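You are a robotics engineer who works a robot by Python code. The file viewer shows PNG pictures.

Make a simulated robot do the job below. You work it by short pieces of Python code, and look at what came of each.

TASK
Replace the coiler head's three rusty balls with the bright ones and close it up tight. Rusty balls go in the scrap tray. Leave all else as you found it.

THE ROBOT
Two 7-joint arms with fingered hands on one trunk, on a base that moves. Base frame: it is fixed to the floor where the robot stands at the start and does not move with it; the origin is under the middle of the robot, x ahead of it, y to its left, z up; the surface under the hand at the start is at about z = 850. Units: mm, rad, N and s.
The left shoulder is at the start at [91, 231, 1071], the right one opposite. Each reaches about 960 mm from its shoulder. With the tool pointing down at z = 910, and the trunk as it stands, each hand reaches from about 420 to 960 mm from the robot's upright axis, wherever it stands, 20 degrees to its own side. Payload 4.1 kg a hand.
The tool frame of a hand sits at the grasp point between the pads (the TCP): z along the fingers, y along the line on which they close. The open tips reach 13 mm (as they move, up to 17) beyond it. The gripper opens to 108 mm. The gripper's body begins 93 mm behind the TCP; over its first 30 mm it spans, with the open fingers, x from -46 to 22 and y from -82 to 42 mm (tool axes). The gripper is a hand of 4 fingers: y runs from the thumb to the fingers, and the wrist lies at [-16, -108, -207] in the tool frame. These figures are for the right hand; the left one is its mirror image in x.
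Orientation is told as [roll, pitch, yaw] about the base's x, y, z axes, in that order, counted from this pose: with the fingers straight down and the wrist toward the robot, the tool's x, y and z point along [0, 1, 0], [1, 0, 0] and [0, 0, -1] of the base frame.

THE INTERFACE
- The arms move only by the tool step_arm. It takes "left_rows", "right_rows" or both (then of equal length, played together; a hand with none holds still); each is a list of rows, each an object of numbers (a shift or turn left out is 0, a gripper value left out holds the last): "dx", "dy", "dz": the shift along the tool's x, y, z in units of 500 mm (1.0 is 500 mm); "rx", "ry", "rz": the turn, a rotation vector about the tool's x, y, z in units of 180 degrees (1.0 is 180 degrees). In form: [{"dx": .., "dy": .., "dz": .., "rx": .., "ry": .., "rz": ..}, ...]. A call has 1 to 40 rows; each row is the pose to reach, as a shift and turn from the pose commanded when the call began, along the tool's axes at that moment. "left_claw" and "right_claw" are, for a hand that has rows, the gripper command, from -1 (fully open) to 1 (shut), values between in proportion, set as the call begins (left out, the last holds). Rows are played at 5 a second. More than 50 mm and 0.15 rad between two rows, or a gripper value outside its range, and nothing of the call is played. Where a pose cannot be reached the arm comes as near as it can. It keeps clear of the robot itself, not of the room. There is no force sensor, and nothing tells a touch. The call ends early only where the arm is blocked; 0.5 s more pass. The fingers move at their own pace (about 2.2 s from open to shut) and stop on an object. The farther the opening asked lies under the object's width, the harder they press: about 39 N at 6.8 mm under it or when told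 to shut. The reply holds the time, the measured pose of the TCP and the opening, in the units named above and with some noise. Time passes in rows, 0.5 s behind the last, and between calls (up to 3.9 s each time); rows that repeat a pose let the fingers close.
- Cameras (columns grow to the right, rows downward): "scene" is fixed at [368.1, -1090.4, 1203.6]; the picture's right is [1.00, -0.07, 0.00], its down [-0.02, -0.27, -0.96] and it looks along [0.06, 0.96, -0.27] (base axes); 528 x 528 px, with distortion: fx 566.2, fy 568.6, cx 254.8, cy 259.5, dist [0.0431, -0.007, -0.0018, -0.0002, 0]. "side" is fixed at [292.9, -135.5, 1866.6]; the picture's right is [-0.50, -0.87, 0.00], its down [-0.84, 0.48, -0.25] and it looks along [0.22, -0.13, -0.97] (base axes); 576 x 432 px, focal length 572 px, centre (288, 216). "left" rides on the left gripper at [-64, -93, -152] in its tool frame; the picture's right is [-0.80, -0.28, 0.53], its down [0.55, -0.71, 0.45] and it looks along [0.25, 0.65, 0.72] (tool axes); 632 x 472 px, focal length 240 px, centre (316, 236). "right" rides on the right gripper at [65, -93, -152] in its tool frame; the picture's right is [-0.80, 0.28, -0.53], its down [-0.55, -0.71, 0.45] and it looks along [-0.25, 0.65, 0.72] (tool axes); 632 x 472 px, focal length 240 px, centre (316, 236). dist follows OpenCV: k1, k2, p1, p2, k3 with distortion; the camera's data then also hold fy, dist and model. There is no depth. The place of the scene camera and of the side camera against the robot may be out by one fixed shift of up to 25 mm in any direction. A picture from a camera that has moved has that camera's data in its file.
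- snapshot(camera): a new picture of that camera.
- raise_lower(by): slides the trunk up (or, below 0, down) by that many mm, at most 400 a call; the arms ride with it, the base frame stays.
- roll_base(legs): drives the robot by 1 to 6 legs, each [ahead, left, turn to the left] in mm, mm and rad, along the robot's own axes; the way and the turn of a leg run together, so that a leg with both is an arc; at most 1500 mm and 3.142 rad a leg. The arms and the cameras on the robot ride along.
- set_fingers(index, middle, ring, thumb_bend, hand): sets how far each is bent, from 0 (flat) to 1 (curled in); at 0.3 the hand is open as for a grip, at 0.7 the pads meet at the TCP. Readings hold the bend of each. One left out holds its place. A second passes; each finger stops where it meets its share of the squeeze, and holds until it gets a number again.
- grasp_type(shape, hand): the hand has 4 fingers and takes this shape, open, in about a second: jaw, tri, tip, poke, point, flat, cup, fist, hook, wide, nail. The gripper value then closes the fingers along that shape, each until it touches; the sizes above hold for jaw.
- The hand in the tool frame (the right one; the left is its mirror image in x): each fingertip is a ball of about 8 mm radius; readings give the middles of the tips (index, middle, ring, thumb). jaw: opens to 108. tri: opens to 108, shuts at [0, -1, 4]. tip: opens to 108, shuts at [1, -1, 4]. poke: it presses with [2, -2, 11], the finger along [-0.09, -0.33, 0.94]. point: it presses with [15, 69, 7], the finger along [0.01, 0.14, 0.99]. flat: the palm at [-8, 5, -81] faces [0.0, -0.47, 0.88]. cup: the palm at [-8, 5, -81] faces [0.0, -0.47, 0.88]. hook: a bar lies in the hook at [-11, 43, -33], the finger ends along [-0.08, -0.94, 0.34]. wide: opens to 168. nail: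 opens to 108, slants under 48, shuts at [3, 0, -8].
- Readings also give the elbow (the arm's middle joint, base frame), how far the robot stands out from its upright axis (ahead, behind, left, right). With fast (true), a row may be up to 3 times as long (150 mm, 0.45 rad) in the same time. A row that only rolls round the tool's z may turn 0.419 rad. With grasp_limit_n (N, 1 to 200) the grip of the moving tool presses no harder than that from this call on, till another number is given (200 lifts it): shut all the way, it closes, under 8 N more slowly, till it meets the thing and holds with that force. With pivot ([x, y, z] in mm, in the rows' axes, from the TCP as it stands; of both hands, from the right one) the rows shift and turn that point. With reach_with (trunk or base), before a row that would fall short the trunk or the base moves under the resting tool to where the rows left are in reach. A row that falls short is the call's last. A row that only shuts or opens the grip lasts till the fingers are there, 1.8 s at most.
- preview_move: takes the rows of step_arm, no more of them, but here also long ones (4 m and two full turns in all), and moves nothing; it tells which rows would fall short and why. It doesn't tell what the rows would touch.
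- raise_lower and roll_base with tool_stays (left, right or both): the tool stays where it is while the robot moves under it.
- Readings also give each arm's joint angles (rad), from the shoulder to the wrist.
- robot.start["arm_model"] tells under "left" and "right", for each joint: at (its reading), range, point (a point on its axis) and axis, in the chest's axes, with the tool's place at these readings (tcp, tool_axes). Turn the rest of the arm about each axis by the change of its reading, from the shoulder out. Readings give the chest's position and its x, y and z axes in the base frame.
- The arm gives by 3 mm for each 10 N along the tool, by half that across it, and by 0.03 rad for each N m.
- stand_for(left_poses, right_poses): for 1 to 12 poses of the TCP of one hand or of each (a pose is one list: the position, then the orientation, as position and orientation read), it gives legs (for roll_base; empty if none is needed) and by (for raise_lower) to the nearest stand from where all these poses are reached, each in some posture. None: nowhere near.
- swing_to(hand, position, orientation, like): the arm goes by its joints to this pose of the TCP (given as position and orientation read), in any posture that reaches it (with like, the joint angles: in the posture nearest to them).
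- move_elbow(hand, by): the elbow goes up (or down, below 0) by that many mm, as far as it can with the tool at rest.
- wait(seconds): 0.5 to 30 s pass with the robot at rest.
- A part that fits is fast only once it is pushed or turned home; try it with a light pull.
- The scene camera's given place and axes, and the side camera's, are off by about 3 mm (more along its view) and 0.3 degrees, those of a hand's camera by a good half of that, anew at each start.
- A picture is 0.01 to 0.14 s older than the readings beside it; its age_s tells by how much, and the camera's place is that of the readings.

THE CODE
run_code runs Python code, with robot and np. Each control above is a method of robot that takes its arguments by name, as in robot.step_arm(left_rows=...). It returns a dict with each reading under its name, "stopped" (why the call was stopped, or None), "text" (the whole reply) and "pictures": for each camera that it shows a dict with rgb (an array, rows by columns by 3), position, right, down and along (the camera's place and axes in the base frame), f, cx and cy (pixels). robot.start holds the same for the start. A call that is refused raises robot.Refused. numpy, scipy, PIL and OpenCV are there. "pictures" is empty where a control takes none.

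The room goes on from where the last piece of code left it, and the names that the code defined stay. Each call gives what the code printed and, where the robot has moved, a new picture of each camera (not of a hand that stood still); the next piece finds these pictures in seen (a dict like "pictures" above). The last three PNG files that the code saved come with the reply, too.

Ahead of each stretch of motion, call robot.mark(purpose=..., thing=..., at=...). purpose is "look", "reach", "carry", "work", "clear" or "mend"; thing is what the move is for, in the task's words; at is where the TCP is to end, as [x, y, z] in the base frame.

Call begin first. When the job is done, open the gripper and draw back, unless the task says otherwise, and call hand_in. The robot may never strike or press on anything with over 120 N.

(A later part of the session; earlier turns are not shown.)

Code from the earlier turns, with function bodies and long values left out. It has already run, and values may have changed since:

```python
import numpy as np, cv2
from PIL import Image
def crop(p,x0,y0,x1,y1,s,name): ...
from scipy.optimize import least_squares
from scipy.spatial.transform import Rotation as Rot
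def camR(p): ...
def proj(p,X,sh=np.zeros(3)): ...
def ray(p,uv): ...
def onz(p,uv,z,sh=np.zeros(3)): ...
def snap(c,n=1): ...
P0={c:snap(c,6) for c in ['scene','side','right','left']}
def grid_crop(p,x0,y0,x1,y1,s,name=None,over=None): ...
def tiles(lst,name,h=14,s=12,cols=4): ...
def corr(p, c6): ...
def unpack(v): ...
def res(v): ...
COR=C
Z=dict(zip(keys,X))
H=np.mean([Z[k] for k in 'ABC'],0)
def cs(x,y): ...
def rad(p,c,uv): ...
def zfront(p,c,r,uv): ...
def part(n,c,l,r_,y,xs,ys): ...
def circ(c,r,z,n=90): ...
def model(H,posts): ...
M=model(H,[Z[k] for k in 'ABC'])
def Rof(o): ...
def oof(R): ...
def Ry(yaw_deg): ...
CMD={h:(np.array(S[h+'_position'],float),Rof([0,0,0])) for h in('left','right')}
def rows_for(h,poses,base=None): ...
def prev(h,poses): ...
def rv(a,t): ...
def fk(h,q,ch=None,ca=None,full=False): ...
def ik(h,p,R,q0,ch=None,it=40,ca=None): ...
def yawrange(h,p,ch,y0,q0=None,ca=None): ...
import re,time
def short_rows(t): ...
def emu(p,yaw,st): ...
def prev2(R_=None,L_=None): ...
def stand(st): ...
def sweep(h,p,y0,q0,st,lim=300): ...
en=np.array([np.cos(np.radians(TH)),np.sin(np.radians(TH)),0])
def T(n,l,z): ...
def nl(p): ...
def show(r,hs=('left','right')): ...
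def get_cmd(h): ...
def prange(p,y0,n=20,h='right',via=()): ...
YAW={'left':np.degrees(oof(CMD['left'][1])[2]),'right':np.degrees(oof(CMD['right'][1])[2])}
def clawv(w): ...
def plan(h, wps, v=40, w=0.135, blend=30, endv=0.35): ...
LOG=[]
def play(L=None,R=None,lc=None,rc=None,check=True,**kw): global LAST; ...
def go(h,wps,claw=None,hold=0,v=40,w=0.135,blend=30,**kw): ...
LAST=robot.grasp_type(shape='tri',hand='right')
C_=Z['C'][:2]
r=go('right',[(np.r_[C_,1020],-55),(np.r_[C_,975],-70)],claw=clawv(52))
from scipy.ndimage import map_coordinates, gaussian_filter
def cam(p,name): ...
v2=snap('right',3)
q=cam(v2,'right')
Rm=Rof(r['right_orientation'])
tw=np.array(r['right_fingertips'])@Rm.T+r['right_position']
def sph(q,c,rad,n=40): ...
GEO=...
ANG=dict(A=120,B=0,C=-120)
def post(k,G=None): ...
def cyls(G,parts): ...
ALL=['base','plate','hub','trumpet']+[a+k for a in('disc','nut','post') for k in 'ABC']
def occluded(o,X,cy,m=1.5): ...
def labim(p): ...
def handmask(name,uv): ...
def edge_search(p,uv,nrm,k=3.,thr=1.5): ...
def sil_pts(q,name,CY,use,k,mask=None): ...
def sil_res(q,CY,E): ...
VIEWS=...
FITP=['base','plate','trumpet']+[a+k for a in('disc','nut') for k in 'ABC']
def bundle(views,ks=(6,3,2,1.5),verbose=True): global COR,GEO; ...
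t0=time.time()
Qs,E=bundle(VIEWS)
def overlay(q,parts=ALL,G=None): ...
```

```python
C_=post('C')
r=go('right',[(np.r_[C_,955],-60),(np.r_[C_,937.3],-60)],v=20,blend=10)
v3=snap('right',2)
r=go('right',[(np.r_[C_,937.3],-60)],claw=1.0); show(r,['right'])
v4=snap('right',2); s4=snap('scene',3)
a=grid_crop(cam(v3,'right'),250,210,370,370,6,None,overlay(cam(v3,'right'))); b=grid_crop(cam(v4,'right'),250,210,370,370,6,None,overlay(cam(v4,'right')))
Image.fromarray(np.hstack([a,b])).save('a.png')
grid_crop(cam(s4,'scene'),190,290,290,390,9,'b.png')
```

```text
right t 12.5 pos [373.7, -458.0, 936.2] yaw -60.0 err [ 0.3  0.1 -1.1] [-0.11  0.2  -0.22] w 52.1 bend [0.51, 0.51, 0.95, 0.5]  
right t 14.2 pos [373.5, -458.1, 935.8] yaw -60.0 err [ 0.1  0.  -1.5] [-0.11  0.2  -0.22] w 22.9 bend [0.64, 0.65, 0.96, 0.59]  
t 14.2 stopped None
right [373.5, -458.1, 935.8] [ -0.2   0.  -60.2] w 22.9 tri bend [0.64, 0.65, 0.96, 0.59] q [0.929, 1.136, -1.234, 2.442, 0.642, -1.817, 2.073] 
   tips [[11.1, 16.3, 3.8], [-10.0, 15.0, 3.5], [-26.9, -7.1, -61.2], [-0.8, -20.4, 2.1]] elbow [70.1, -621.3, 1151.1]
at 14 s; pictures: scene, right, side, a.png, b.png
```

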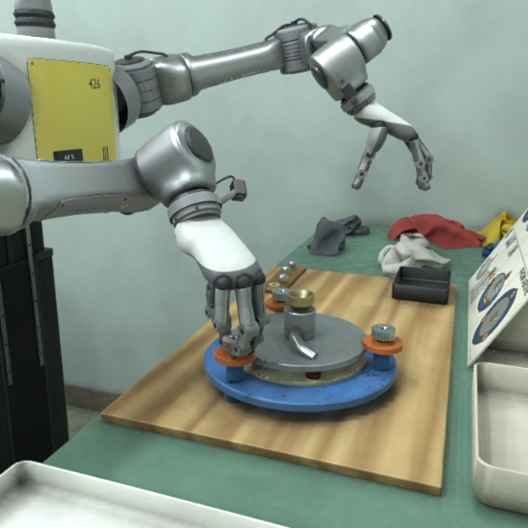

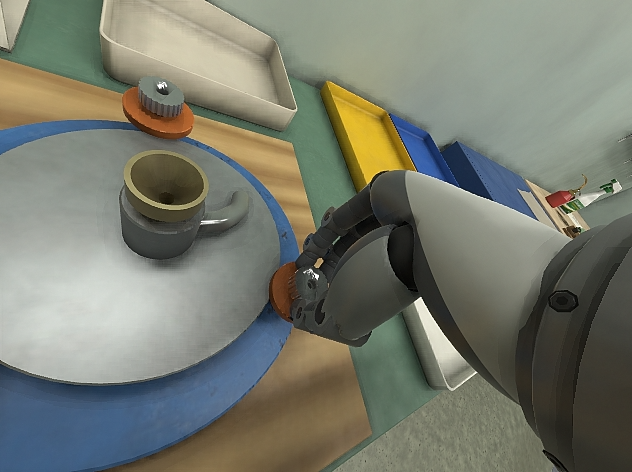

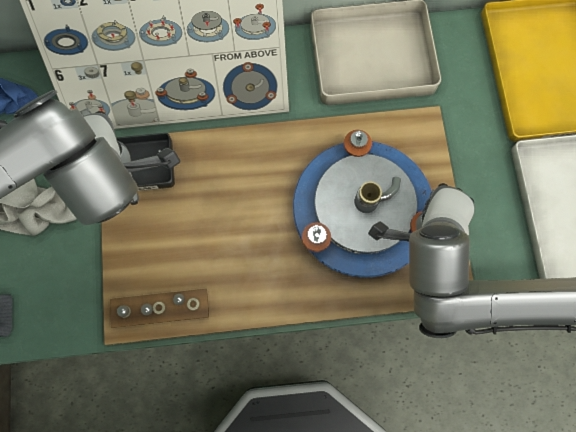

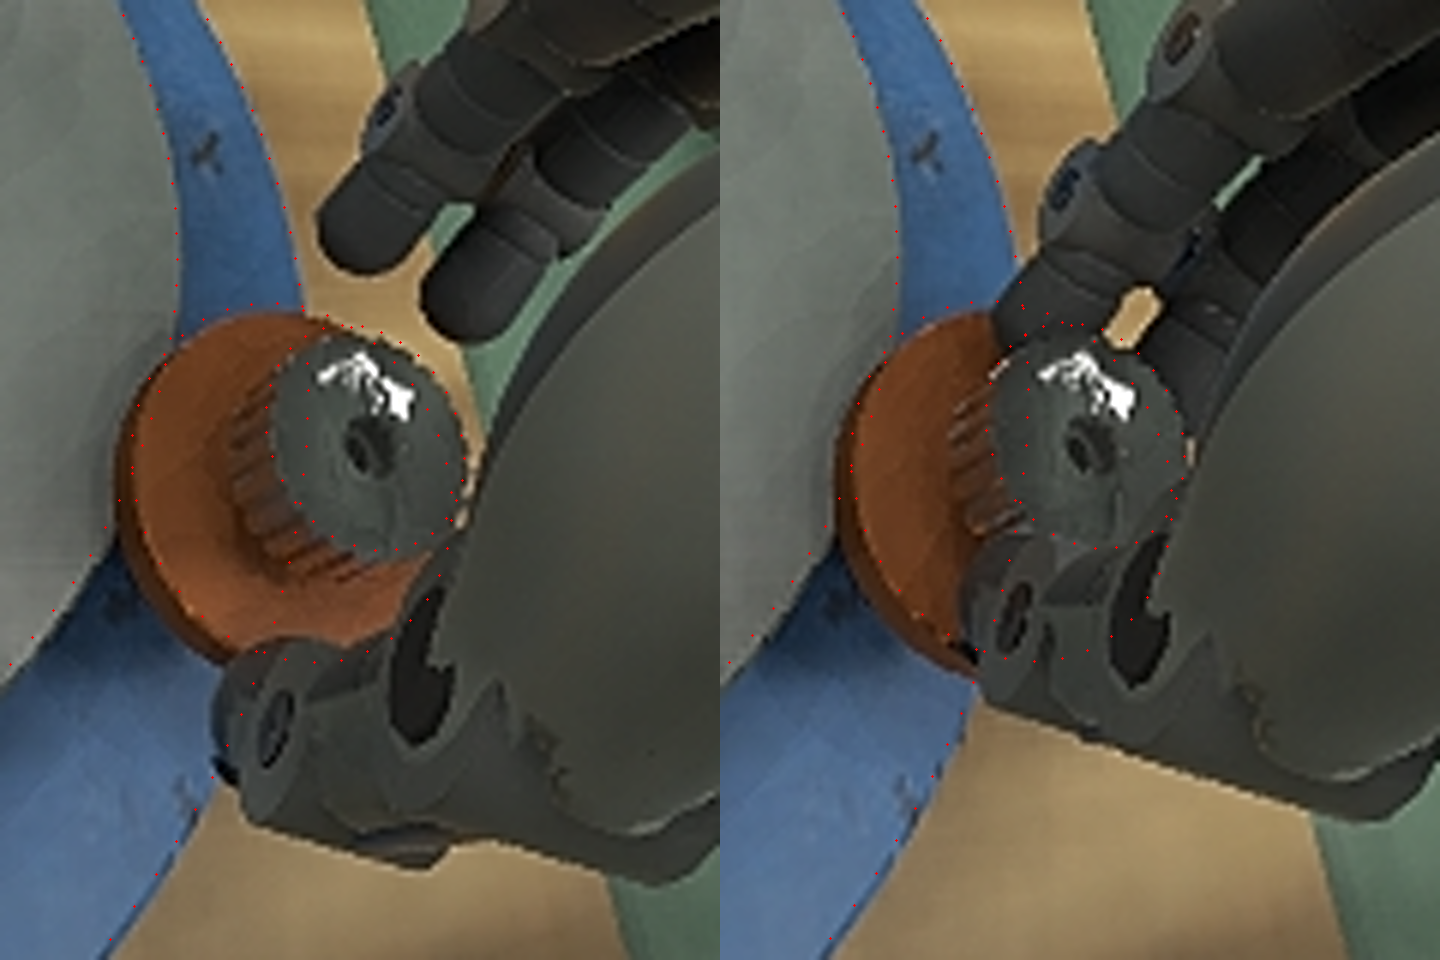

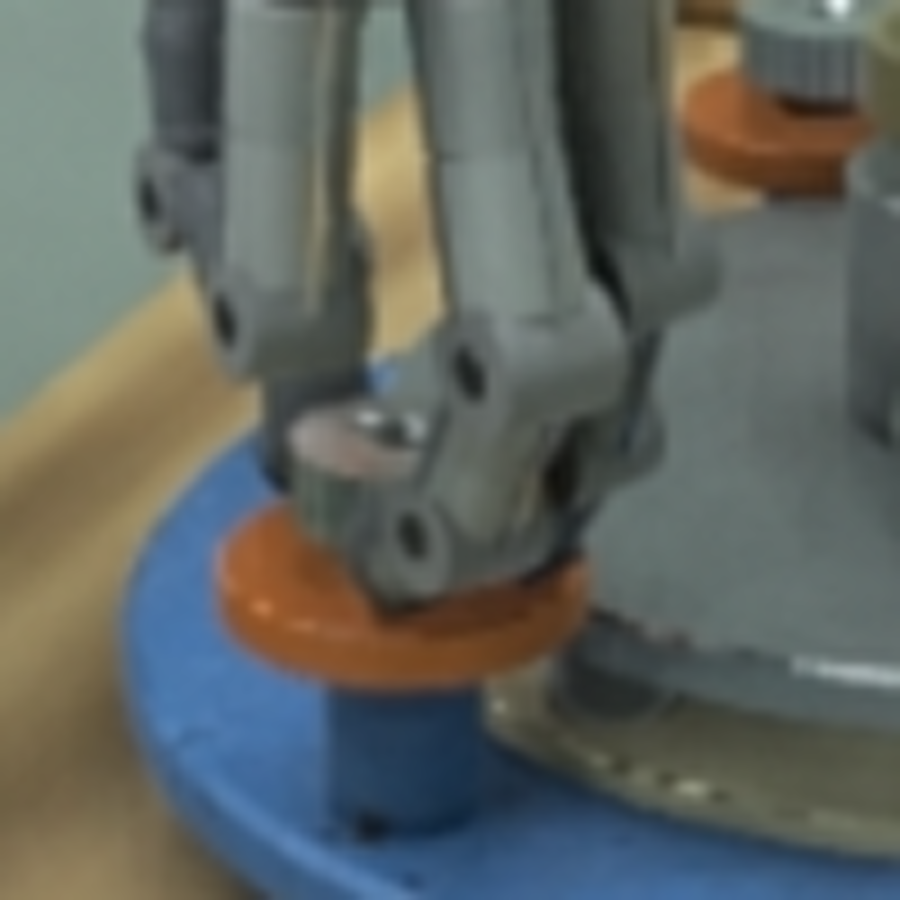

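```python
def roll(h,y1,dz=0,step=21,claw=None,pre=0,xy=None,slow0=True,slow1=True,**kw):
    p0=CMD[h][0]; y0=YAW[h]; D=y1-y0; n=1
    while True:
        prof=np.ones(n)
        if n>=3:
            if slow0: prof[0]=.45; prof[1]=min(prof[1],.8)
            if slow1: prof[-1]=.45; prof[-2]=min(prof[-2],.8)
        if abs(D)*prof.max()/prof.sum()<=step: break
        n+=1
    f=np.cumsum(prof)/prof.sum(); d=np.r_[(np.array(xy)-p0[:2]) if xy is not None else [0,0],dz]
    P_=[(p0.copy(),Ry(y0),y0)]*pre+[(p0+d*s,Ry(y0+D*s),y0+D*s) for s in f]
    return play(L=P_,lc=claw,**kw) if h=='left' else play(R=P_,rc=claw,**kw)
robot.mark(purpose='work',thing='knurled nut (near right)',at=[*map(float,C_),937.])
r=roll('right',-25,dz=0.7,step=8); show(r,['right'])
v5=snap('right',2); s5=snap('scene',3)
a=grid_crop(cam(v5,'right'),130,130,370,370,5,'a.png',overlay(cam(v5,'right')))
grid_crop(cam(s5,'scene'),190,270,420,420,6,'b.png',overlay(cam(s5,'scene')))
```

```text
right t 15.9 pos [373.9, -455.5, 938.2] yaw -25.0 err [0.5 2.6 0.2] [ 0.1  -0.05  0.13] w 13.4 bend [0.69, 0.64, 1.0, 0.59]  
t 15.9 stopped None
right [373.9, -455.5, 938.2] [  0.1   0.  -24.9] w 13.4 tri bend [0.69, 0.64, 1.0, 0.59] q [0.866, 1.342, -1.257, 2.45, 0.52, -1.25, 1.531] 
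   tips [[16.6, 9.0, 2.5], [-8.5, 15.8, 4.0], [-27.1, -4.7, -71.2], [-0.8, -19.9, 2.1]] elbow [1.6, -633.5, 1194.5]
at 16 s; pictures: scene, right, side, a.png, b.png
```

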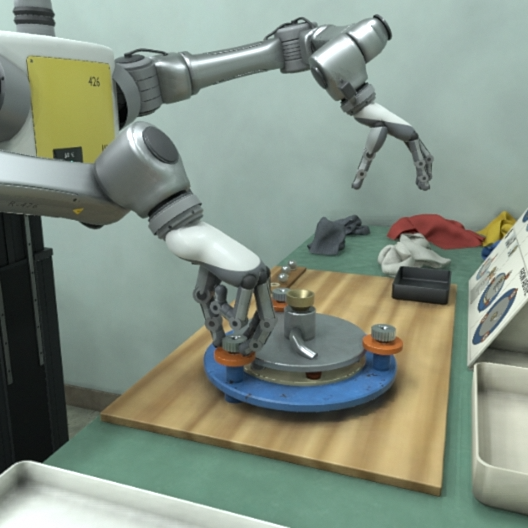

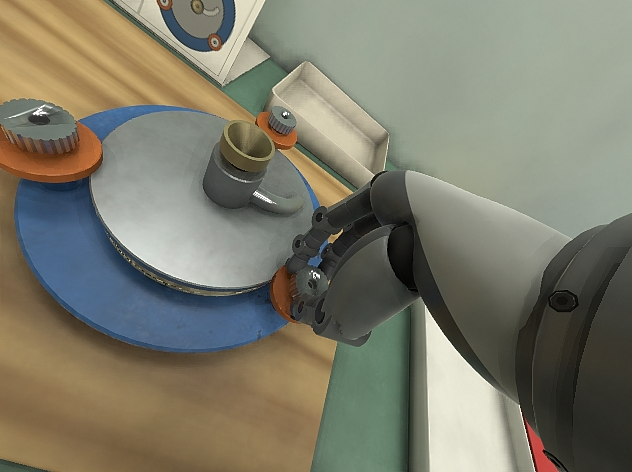

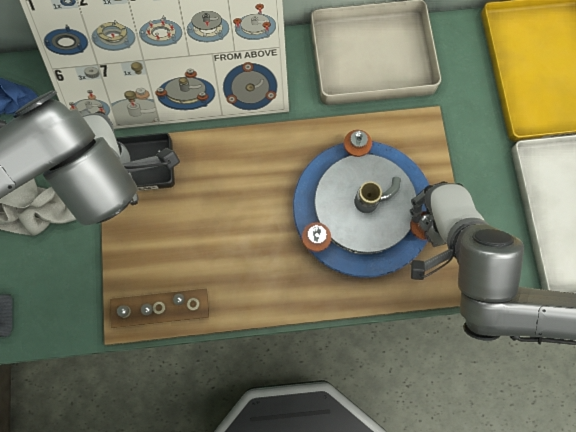

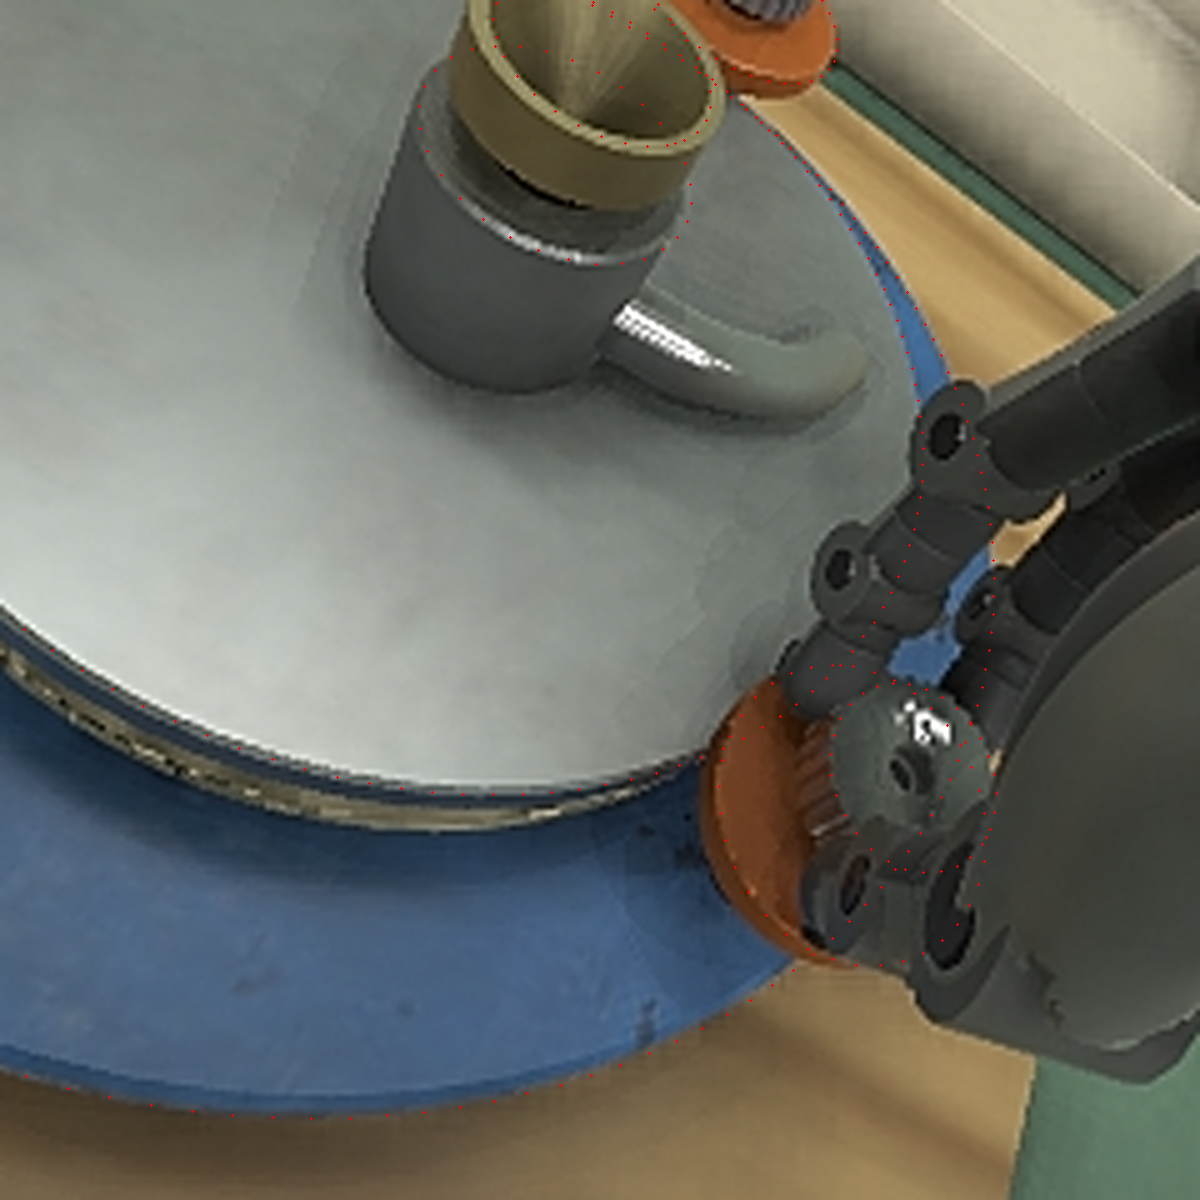

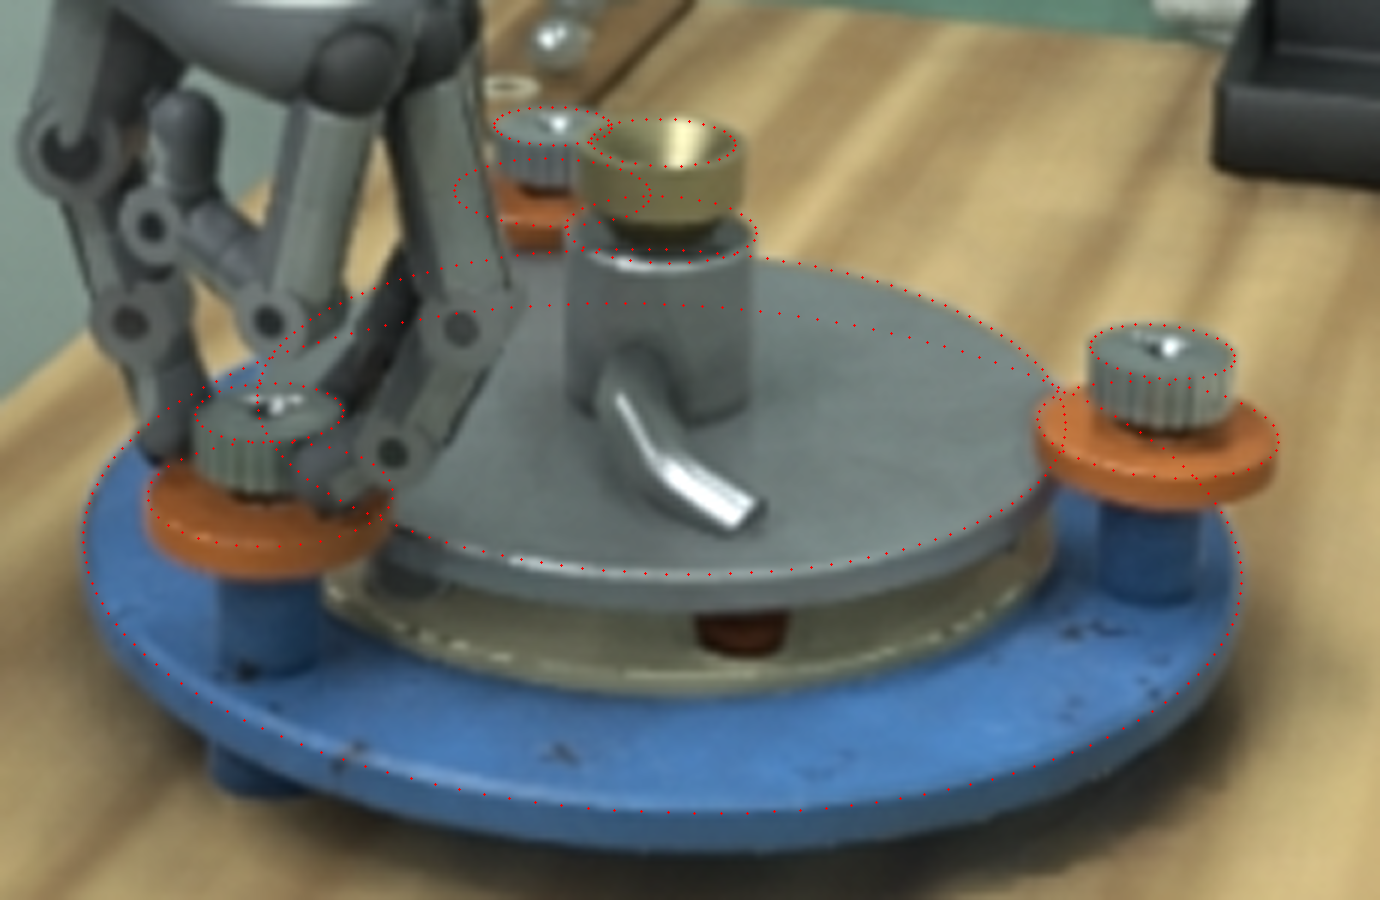

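```python
def unwrap(q,c,r_=15,z0=926,z1=942,a0=0,a1=360,da=.5,dz=.2):
    A_=np.radians(np.arange(a0,a1,da)); Zs=np.arange(z1,z0,-dz); aa,zz=np.meshgrid(A_,Zs)
    X=np.c_[c[0]+r_*np.cos(aa).ravel(),c[1]+r_*np.sin(aa).ravel(),zz.ravel()]; uv=proj(q,X)
    im=np.stack([map_coordinates(q['rgb'][...,k].astype(float),[uv[:,1]-.5,uv[:,0]-.5],order=3,mode='nearest') for k in range(3)],-1).reshape(len(Zs),len(A_),3)
    return im.clip(0,255).astype(np.uint8)
VIEWS+=[dict(name='right',p=v3,parts=ALL),dict(name='right',p=v5,parts=ALL,skip=['nutC','discC'])]
Qs,E=bundle(VIEWS,ks=(3,1.5))
C_=post('C')
U=[unwrap(cam(s,'scene'),C_,a0=190,a1=350,da=.125) for s in(P0['scene'],s5)]
U+=[unwrap(q,C_,a0=20,a1=180,da=.125) for q in(Qs[4],cam(v4,'right'),Qs[5])]
U+=[unwrap(Qs[5],post('A'),a0=150,a1=310,da=.125)]
U=[(np.clip(u.astype(float)*(110/u.mean()),0,255)).astype(np.uint8) for u in U]
Image.fromarray(cv2.resize(np.vstack(U),None,fx=1,fy=2)).save('a.png')
```

```text
{'cx': (461.58, 0.5), 'cy': (-392.43, 0.59), 'phi': (-0.4144, 0.0), 'Rp': (109.37, 0.34), 'rb': (128.33, 0.4), 'zb1': (884.16, 1.48), 'zb0': (875.72, 1.49), 'rp': (89.34, 0.29), 'zp1': (914.1, 1.44), 'rd': (24.86, 0.12), 'zd1': (922.43, 1.44), 'zd0': (915.56, 1.44), 'rn': (14.83, 0.1), 'zn1': (939.97, 1.42), 'zn0': (928.83, 1.42), 'rt': (15.86, 0.13), 'zt1': (972.81, 1.4)}
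right [0.42 0.85 0.26] [-0.0008  0.0038 -0.0005]
scene [ -9.85 -12.25  -4.88] [ 0.0016 -0.0031 -0.0017]
side [ -0.82   6.44 -15.85] [ 0.0037  0.0014 -0.0024]
0 right 372 med 0.12 (array([-0.1, -0.2,  0.1]), array([0.0007, 0.0002, 0.0009]))
1 side 383 med 0.18 
2 scene 294 med 0.14 
3 right 251 med 0.13 (array([ 0.4,  0.4, -0.7]), array([-0.0003, -0.    , -0.0011]))
4 right 226 med 0.11 (array([-0.5, -0.6,  0.6]), array([0.0008, 0.0002, 0.0004]))
5 right 224 med 0.15 (array([ 0.2,  0.5, -0.1]), array([-0.0014,  0.001 , -0.0004]))
{'A': array([ 449.65, -283.72]), 'B': array([ 561.69, -436.46]), 'C': array([ 373.39, -457.11])}
at 16 s; pictures: a.png
```

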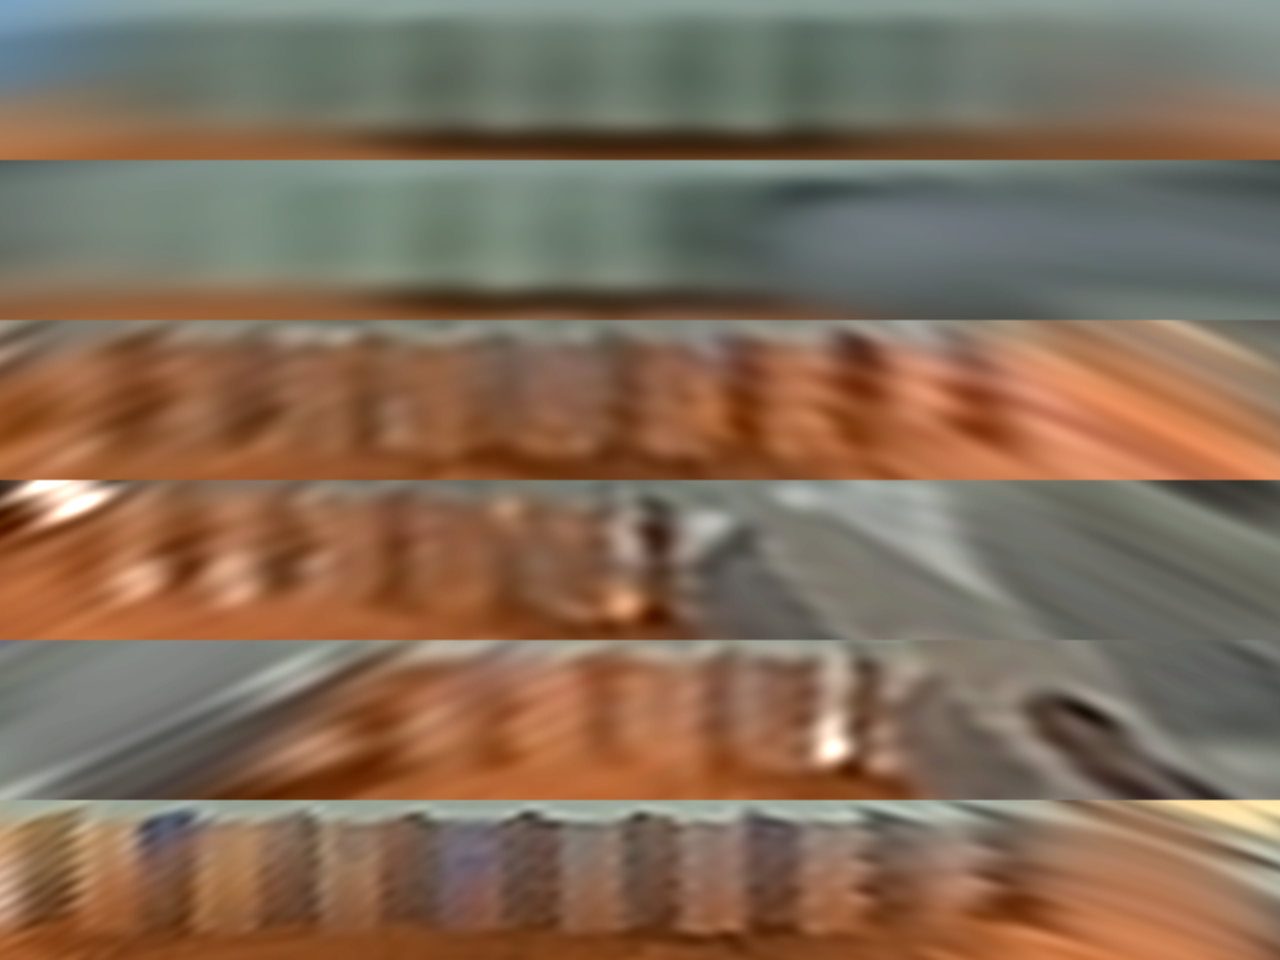

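```python
s5=snap('scene',12); s0=P0['scene']
def vprof(s,c,a0,a1):
    return unwrap(cam(s,'scene'),c,z0=918,z1=946,a0=a0,a1=a1,da=1,dz=.1).astype(float).mean(1)
for s_ in(s0,s5):
    pr=vprof(s_,C_,245,270); g=np.gradient(gaussian_filter(pr[:,1],3)); zs=np.arange(946,918,-.1)
    m=(zs>926)&(zs<932); i=np.argmin(np.where(m,g,9)); m2=(zs>936)&(zs<943); j=np.argmin(np.where(m2,g,9)); print(zs[i],zs[j])
a=grid_crop(s0,212,325,258,370,14); b=grid_crop(s5,212,325,258,370,14)
Image.fromarray(np.hstack([a,b])).save('a.png')
```

```text
929.1999999999962 940.1999999999987
929.1999999999962 940.4999999999987
at 16 s; pictures: a.png
```

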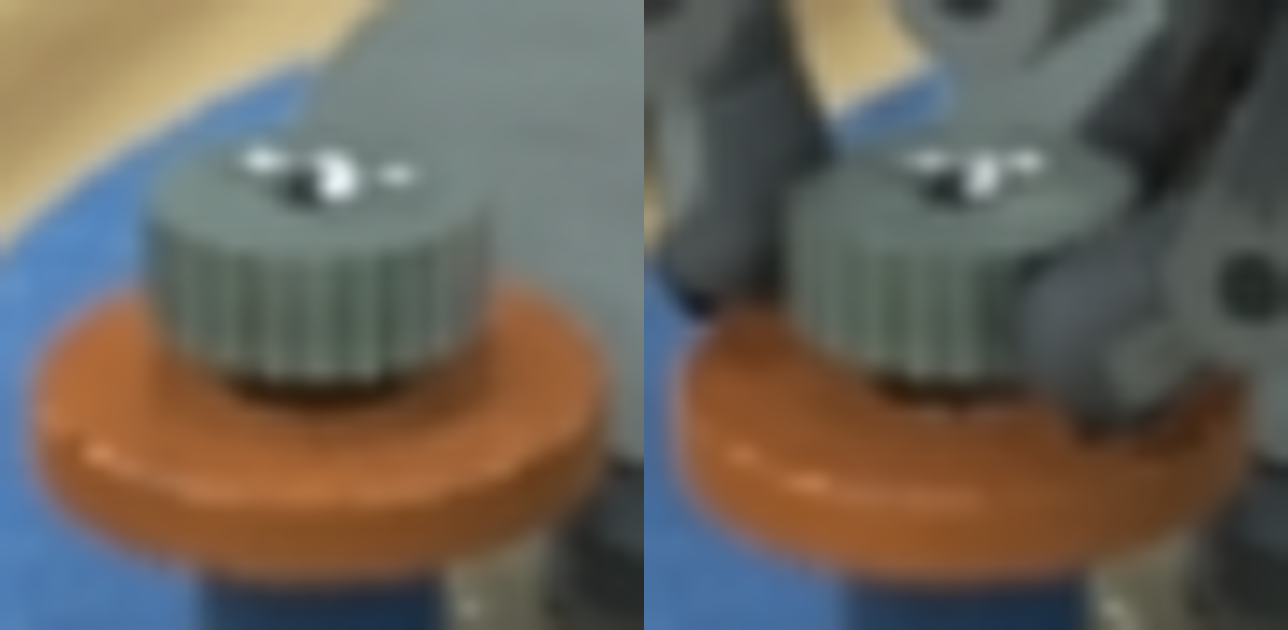

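```python
C_=np.array([373.4,-457.3])
r=roll('right',150,dz=0.8,step=20,xy=C_,claw=1.0,grasp_limit_n=18); show(r,['right'])
v6=snap('right',2); s6=snap('scene',6)
a=grid_crop(cam(v6,'right'),230,190,380,370,6,'a.png',overlay(cam(v6,'right')))
a=grid_crop(s0,205,315,270,375,10); b=grid_crop(s6,205,315,270,375,10)
Image.fromarray(np.hstack([a,b])).save('b.png')
```

```text
right t 18.6 pos [373.8, -457.9, 938.5] yaw 150.0 err [ 0.4 -0.6 -0.3] [ 0.09  0.28 -0.11] w 20.1 bend [0.64, 0.63, 1.0, 0.59]  
t 18.6 stopped None
right [373.8, -457.9, 938.5] [ 1.000e-01 -3.000e-01  1.499e+02] w 20.1 tri bend [0.64, 0.63, 1.0, 0.59] q [1.306, 1.04, -1.326, 1.775, 2.126, -1.719, -2.044] 
   tips [[9.4, 16.1, 3.5], [-7.5, 16.9, 3.4], [-27.1, -4.7, -71.2], [-0.8, -19.9, 2.1]] elbow [153.4, -596.7, 1234.3]
at 19 s; pictures: scene, right, side, a.png, b.png
```

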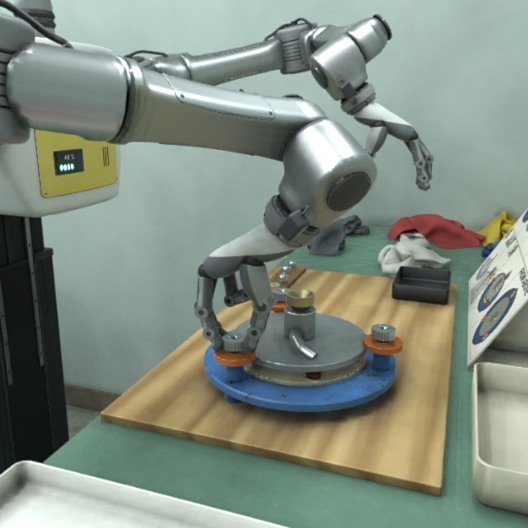

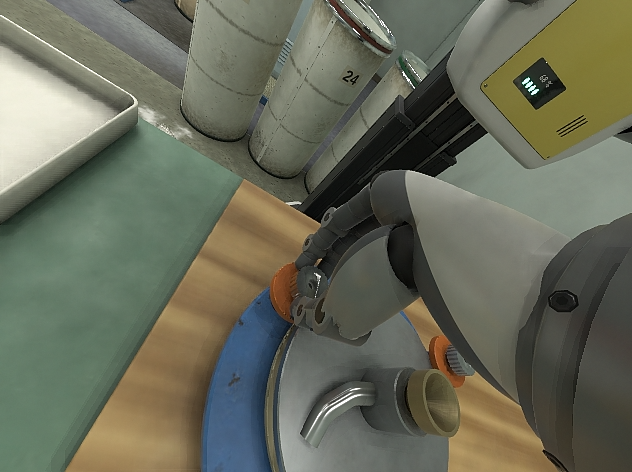

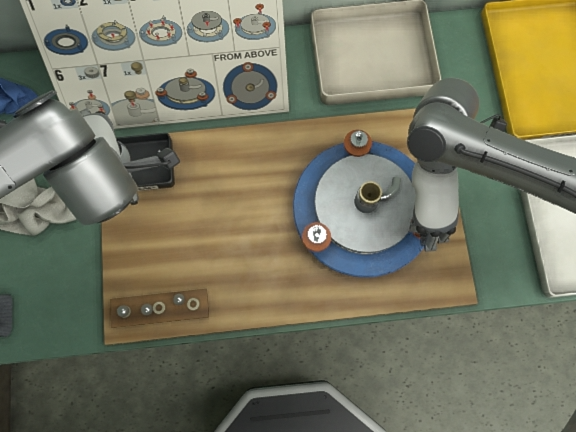

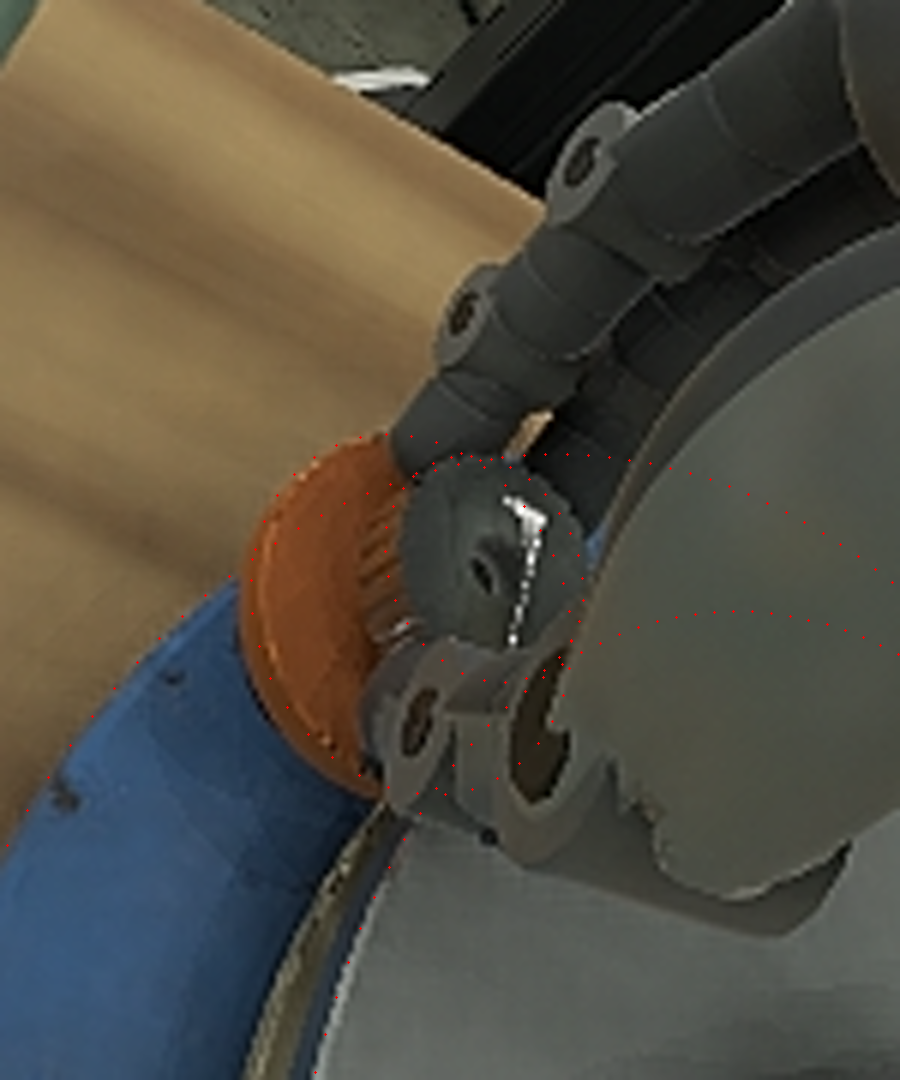

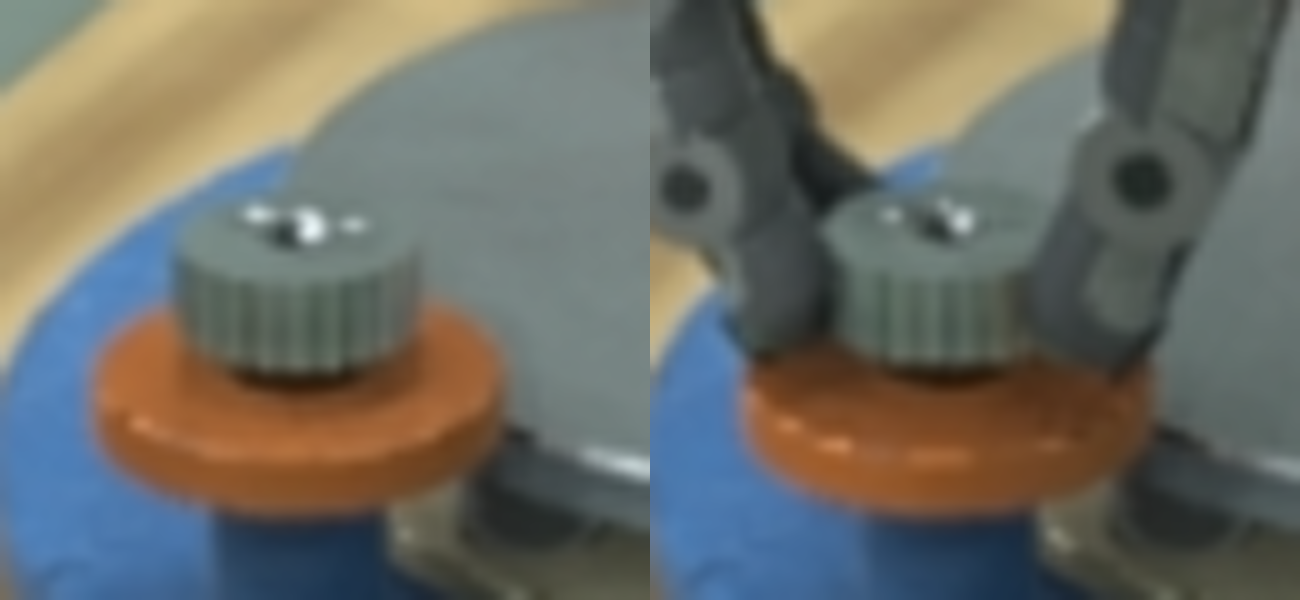

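```python
VIEWS+=[dict(name='right',p=v6,parts=ALL,skip=['nutC'])]
Qs,E=bundle(VIEWS,ks=(3,1.5))
def nut_z(k,s=None,win=(-1.5,5),z_guess=0):
    s=s or snap('scene',6); q=cam(s,'scene'); c=post(k); a=np.degrees(np.arctan2(*(q['position'][:2]-c)[::-1]))
    pr=unwrap(q,c,z0=915,z1=965,a0=a-18,a1=a+18,da=1,dz=.05).astype(float).mean(1); zs=np.arange(965,915,-.05); g=np.gradient(gaussian_filter(pr[:,1],6))
    out=[]
    for zz in(GEO['zn0'],GEO['zn1']):
        m=(zs>zz+z_guess+win[0])&(zs<zz+z_guess+win[1]); out.append(round(zs[np.argmin(np.where(m,g,9))]-zz,2))
    return out
print('start',{k:nut_z(k,s0) for k in 'ABC'},'now',nut_z('C',s6))
def stroke(k,y0,y1,zc,dz,grip=18,opw=38,step=22):
    c=post(k)
    roll('right',y0,dz=zc-CMD['right'][0][2],xy=c,step=23,claw=clawv(opw),pre=1)
    return roll('right',y1,dz=dz,step=step,claw=1.0,pre=1,grasp_limit_n=grip)
r=stroke('C',-60,150,939.3,2.2); show(r,['right'])
s7=snap('scene',6); print(nut_z('C',s7))
Image.fromarray(np.hstack([grid_crop(s,205,315,270,375,10) for s in(s6,s7)])).save('b.png')
```

```text
{'cx': (461.8, 0.35), 'cy': (-391.9, 0.36), 'phi': (-0.4146, 0.0), 'Rp': (109.38, 0.31), 'rb': (128.32, 0.36), 'zb1': (884.51, 1.46), 'zb0': (876.05, 1.48), 'rp': (89.32, 0.27), 'zp1': (914.45, 1.43), 'rd': (24.87, 0.11), 'zd1': (922.72, 1.43), 'zd0': (915.88, 1.43), 'rn': (14.83, 0.1), 'zn1': (940.29, 1.41), 'zn0': (929.16, 1.42), 'rt': (15.87, 0.12), 'zt1': (973.2, 1.39)}
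right [ 0.05  0.54 -0.23] [-0.001   0.004  -0.0002]
scene [ -9.82 -12.68  -4.41] [ 0.0016 -0.0029 -0.0016]
side [ -1.46   6.44 -16.14] [ 0.0037  0.0014 -0.0021]
0 right 372 med 0.12 (array([-0.1, -0.3,  0.3]), array([0.001 , 0.0005, 0.001 ]))
1 side 383 med 0.19 
2 scene 294 med 0.14 
3 right 250 med 0.13 (array([ 0.5,  0.5, -0.8]), array([-0.0006, -0.    , -0.0013]))
4 right 226 med 0.11 (array([-0.4, -0.5,  0.5]), array([0.0006, 0.0001, 0.0002]))
5 right 223 med 0.15 (array([0.2, 0.4, 0. ]), array([-0.0012,  0.0011, -0.0004]))
6 right 51 med 0.15 (array([-0.2, -0. , -0. ]), array([-0.0002, -0.0003,  0.0004]))
{'A': array([ 449.9 , -283.17]), 'B': array([ 561.91, -435.96]), 'C': array([ 373.58, -456.57])}
start {'A': [np.float64(0.19), np.float64(0.11)], 'B': [np.float64(0.19), np.float64(0.46)], 'C': [np.float64(0.29), np.float64(0.36)]} now [np.float64(1.24), np.float64(0.91)]
Traceback (most recent call last):
  File "code26", line 16, in <module>
    r=stroke('C',-60,150,939.3,2.2); show(r,['right'])
  File "code26", line 14, in stroke
    roll('right',y0,dz=zc-CMD['right'][0][2],xy=c,step=23,claw=clawv(opw),pre=1)
    ~~~~^^^^^^^^^^^^^^^^^^^^^^^^^^^^^^^^^^^^^^^^^^^^^^^^^^^^^^^^^^^^^^^^^^^^^^^^
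  File "code22", line 13, in roll
    return play(L=P_,lc=claw,**kw) if h=='left' else play(R=P_,rc=claw,**kw)
                                                     ~~~~^^^^^^^^^^^^^^^^^^^
  File "code18", line 39, in play
    if 'fall short' in t and short_rows(t): raise RuntimeError(t)
                                            ^^^^^^^^^^^^^^^^^^^^^
RuntimeError: right hand would fall short: row 10, 11, 12 (row 10: joint 7 at its end (1 is at the shoulder); short by 1.0 mm and 1.658 rad; another posture of the arm reaches the last pose; with reach_with the robot looks for a place from which the rows are in reach)
right fingertips at the last pose, as now bent (base frame): [[390.0, -466.0, 936.0], [375.0, -476.0, 936.0], [348.0, -466.0, 1011.0], [363.0, -440.0, 938.0]]
at 19 s; pictures: scene, side
```

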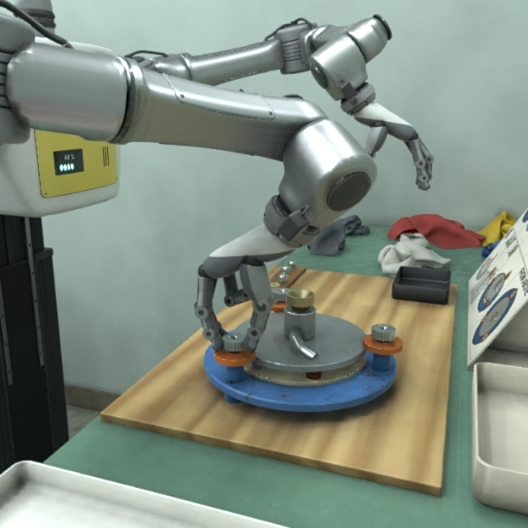

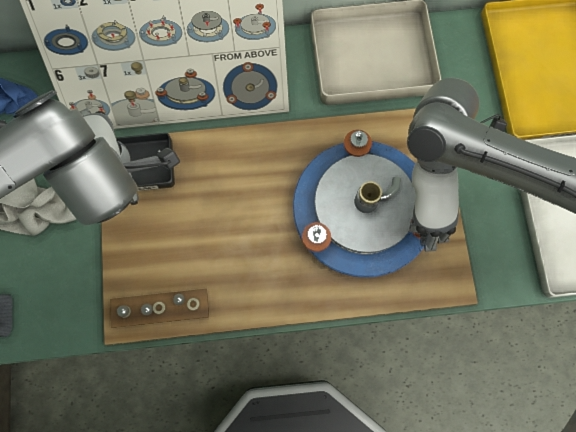

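```python
print(LAST['chest position'],LAST['trunk travel left (down, up)'])
def cyc(p,ys,step=21,y_start=None,via=()):
    L=list(via); y=YAW['right'] if y_start is None else y_start; yy=[y]*len(L)
    for y1 in ys:
        n=int(np.ceil(abs(y1-y)/step))
        for t in np.linspace(y,y1,n+1)[1:]: L.append((p,Ry(t))); yy.append(t)
        y=y1
    t=prev('right',L); sr=short_rows(t)
    if sr==[-1]: return t
    return 'ok' if not sr else (sr[0],round(yy[sr[0]-1]),re.search(r'\(row \d+: (.*?);',t).group(1)[:18])
pC=np.r_[post('C'),939.3]
for off,nm in[((0,0,0),'as is'),((0,0,60),'down60'),((0,0,120),'down120'),((0,0,-60),'up60'),(tuple(40*en),'back40'),(tuple(40*en+[0,0,60]),'back40 down60'),(tuple(70*en+[0,0,60]),'back70 down60')]:
    p=pC+off
    print(nm,[cyc(p,ys,via=[(p,Ry(150))]) for ys in([-60,150,-60],[-60,120,-60])],cyc(p,[-60],step=8,via=[(p,Ry(150))]))
```

```text
[4.8, -2.1, 1218.9] [-727.0, 213.0]
as is [(10, -39, 'joint 7 at its end'), (10, -39, 'joint 7 at its end')] (25, -37, 'joint 7 at its end')
down60 [(10, -39, 'joint 6, 7 at its '), (10, -39, 'joint 6, 7 at its ')] (25, -37, 'joint 6, 7 at its ')
down120 [(10, -39, 'joint 6, 7 at its '), (10, -39, 'joint 6, 7 at its ')] (25, -37, 'joint 6, 7 at its ')
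up60 [(10, -39, 'joint 7 at its end'), (10, -39, 'joint 7 at its end')] (25, -37, 'joint 7 at its end')
back40 [(10, -39, 'joint 6, 7 at its '), (10, -39, 'joint 6, 7 at its ')] (25, -37, 'joint 7 at its end')
back40 down60 [(10, -39, 'joint 6, 7 at its '), (10, -39, 'joint 6, 7 at its ')] (25, -37, 'joint 6, 7 at its ')
back70 down60 [(10, -39, 'joint 6, 7 at its '), (10, -39, 'joint 6, 7 at its ')] (25, -37, 'joint 6, 7 at its ')
at 19 s; pictures: scene, side
```

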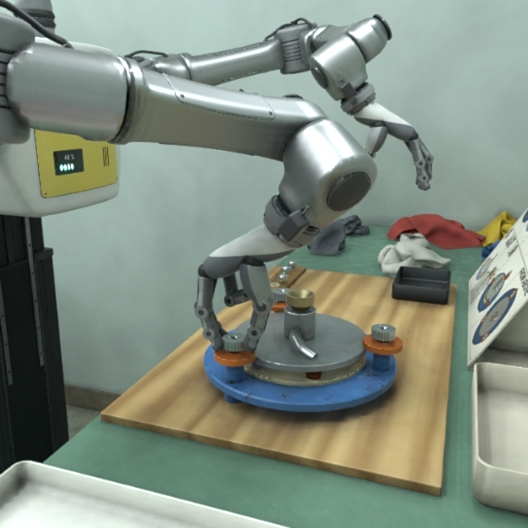

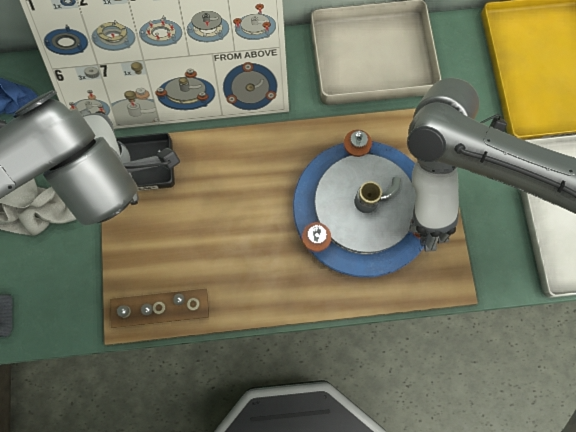

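```python
def rows_for(h,poses,base=None):
    p0,Rb=base or CMD[h]; rows=[]; wl=np.zeros(3)
    for p,R in poses:
        d=Rb.T@(np.array(p)-p0)/500; w=Rot.from_matrix(Rb.T@R).as_rotvec()/np.pi; n=np.linalg.norm(w)
        if n>1e-6: w=min([w+2*k*w/n for k in(-2,-1,0,1)],key=lambda x:np.linalg.norm(x-wl))
        wl=w
        rows.append(dict(dx=float(d[0]),dy=float(d[1]),dz=float(d[2]),rx=float(w[0]),ry=float(w[1]),rz=float(w[2])))
    return rows
for ys in([-60,150,-60],[-75,180,-75],[-90,200],[-100,220],[-120]): print(ys,cyc(pC,ys))
for k in 'AB':
    p=np.r_[post(k),939.3]; via=[(pC+[0,0,70],Ry(150)),(p+[0,0,70],Ry(100)),(p,Ry(60))]
    for ys in([-60,150,-60],[-75,180,-75],[-90,200],[-120,200]): print(k,ys,cyc(p,ys,y_start=60,via=via))
```

```text
[-60, 150, -60] ok
[-75, 180, -75] ok
[-90, 200] ok
[-100, 220] ok
[-120] (13, -120, 'joint 6, 7 at its ')
A [-60, 150, -60] ok
A [-75, 180, -75] ok
A [-90, 200] ok
A [-120, 200] (11, -100, 'joint 6, 7 at its ')
B [-60, 150, -60] ok
B [-75, 180, -75] ok
B [-90, 200] ok
B [-120, 200] ok
at 19 s; pictures: scene, side
```

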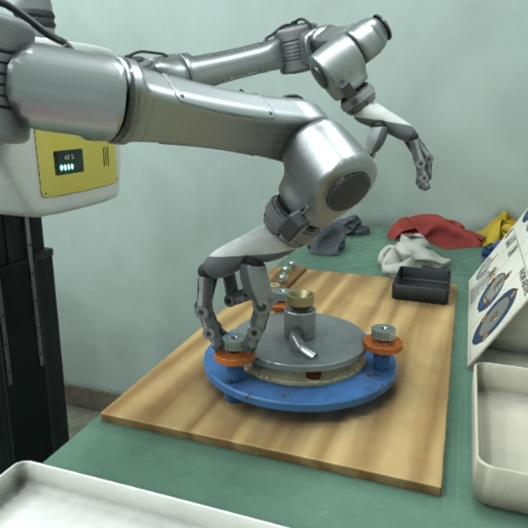

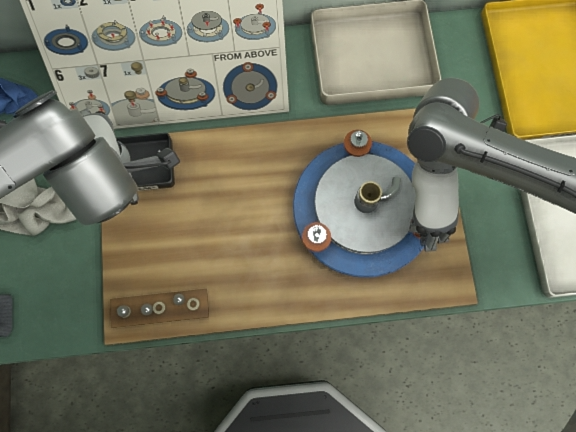

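```python
def stroke(k,y0,y1,zc,dz,grip=18,opw=42,step=20):
    c=post(k)
    roll('right',y0,dz=zc-CMD['right'][0][2],xy=c,step=22,claw=clawv(opw),pre=1)
    return roll('right',y1,dz=dz,step=step,claw=1.0,pre=1,grasp_limit_n=grip)
r=stroke('C',-70,200,939.3,2.4); show(r,['right'])
s7=snap('scene',6); print(nut_z('C',s7)); v7=snap('right',2)
Image.fromarray(np.hstack([grid_crop(s,205,315,270,375,10) for s in(s6,s7)])).save('b.png')
a=grid_crop(cam(v7,'right'),230,190,380,370,6,'a.png',overlay(cam(v7,'right')))
```

```text
right t 22.9 pos [373.6, -456.1, 938.9] yaw -70.0 err [ 0.   0.5 -0.4] [ 0.3  -0.32  0.16] w 43.4 bend [0.54, 0.55, 0.95, 0.53]  
right t 27.7 pos [373.7, -456.7, 942.0] yaw 200.0 err [ 0.1 -0.1  0.3] [0.04 0.38 0.03] w 20.2 bend [0.63, 0.63, 1.0, 0.6]  
t 27.7 stopped None
right [373.7, -456.7, 942.0] [  -0.2   -0.3 -160. ] w 20.2 tri bend [0.63, 0.63, 1.0, 0.6] q [1.48, 0.96, -1.587, 1.951, 1.871, -1.817, -2.649] 
   tips [[9.7, 16.5, 3.8], [-9.9, 17.1, 3.7], [-27.5, -4.2, -70.8], [-0.6, -20.3, 2.8]] elbow [195.0, -576.5, 1277.7]
[np.float64(1.99), np.float64(2.01)]
at 28 s; pictures: scene, right, side, b.png, a.png
```

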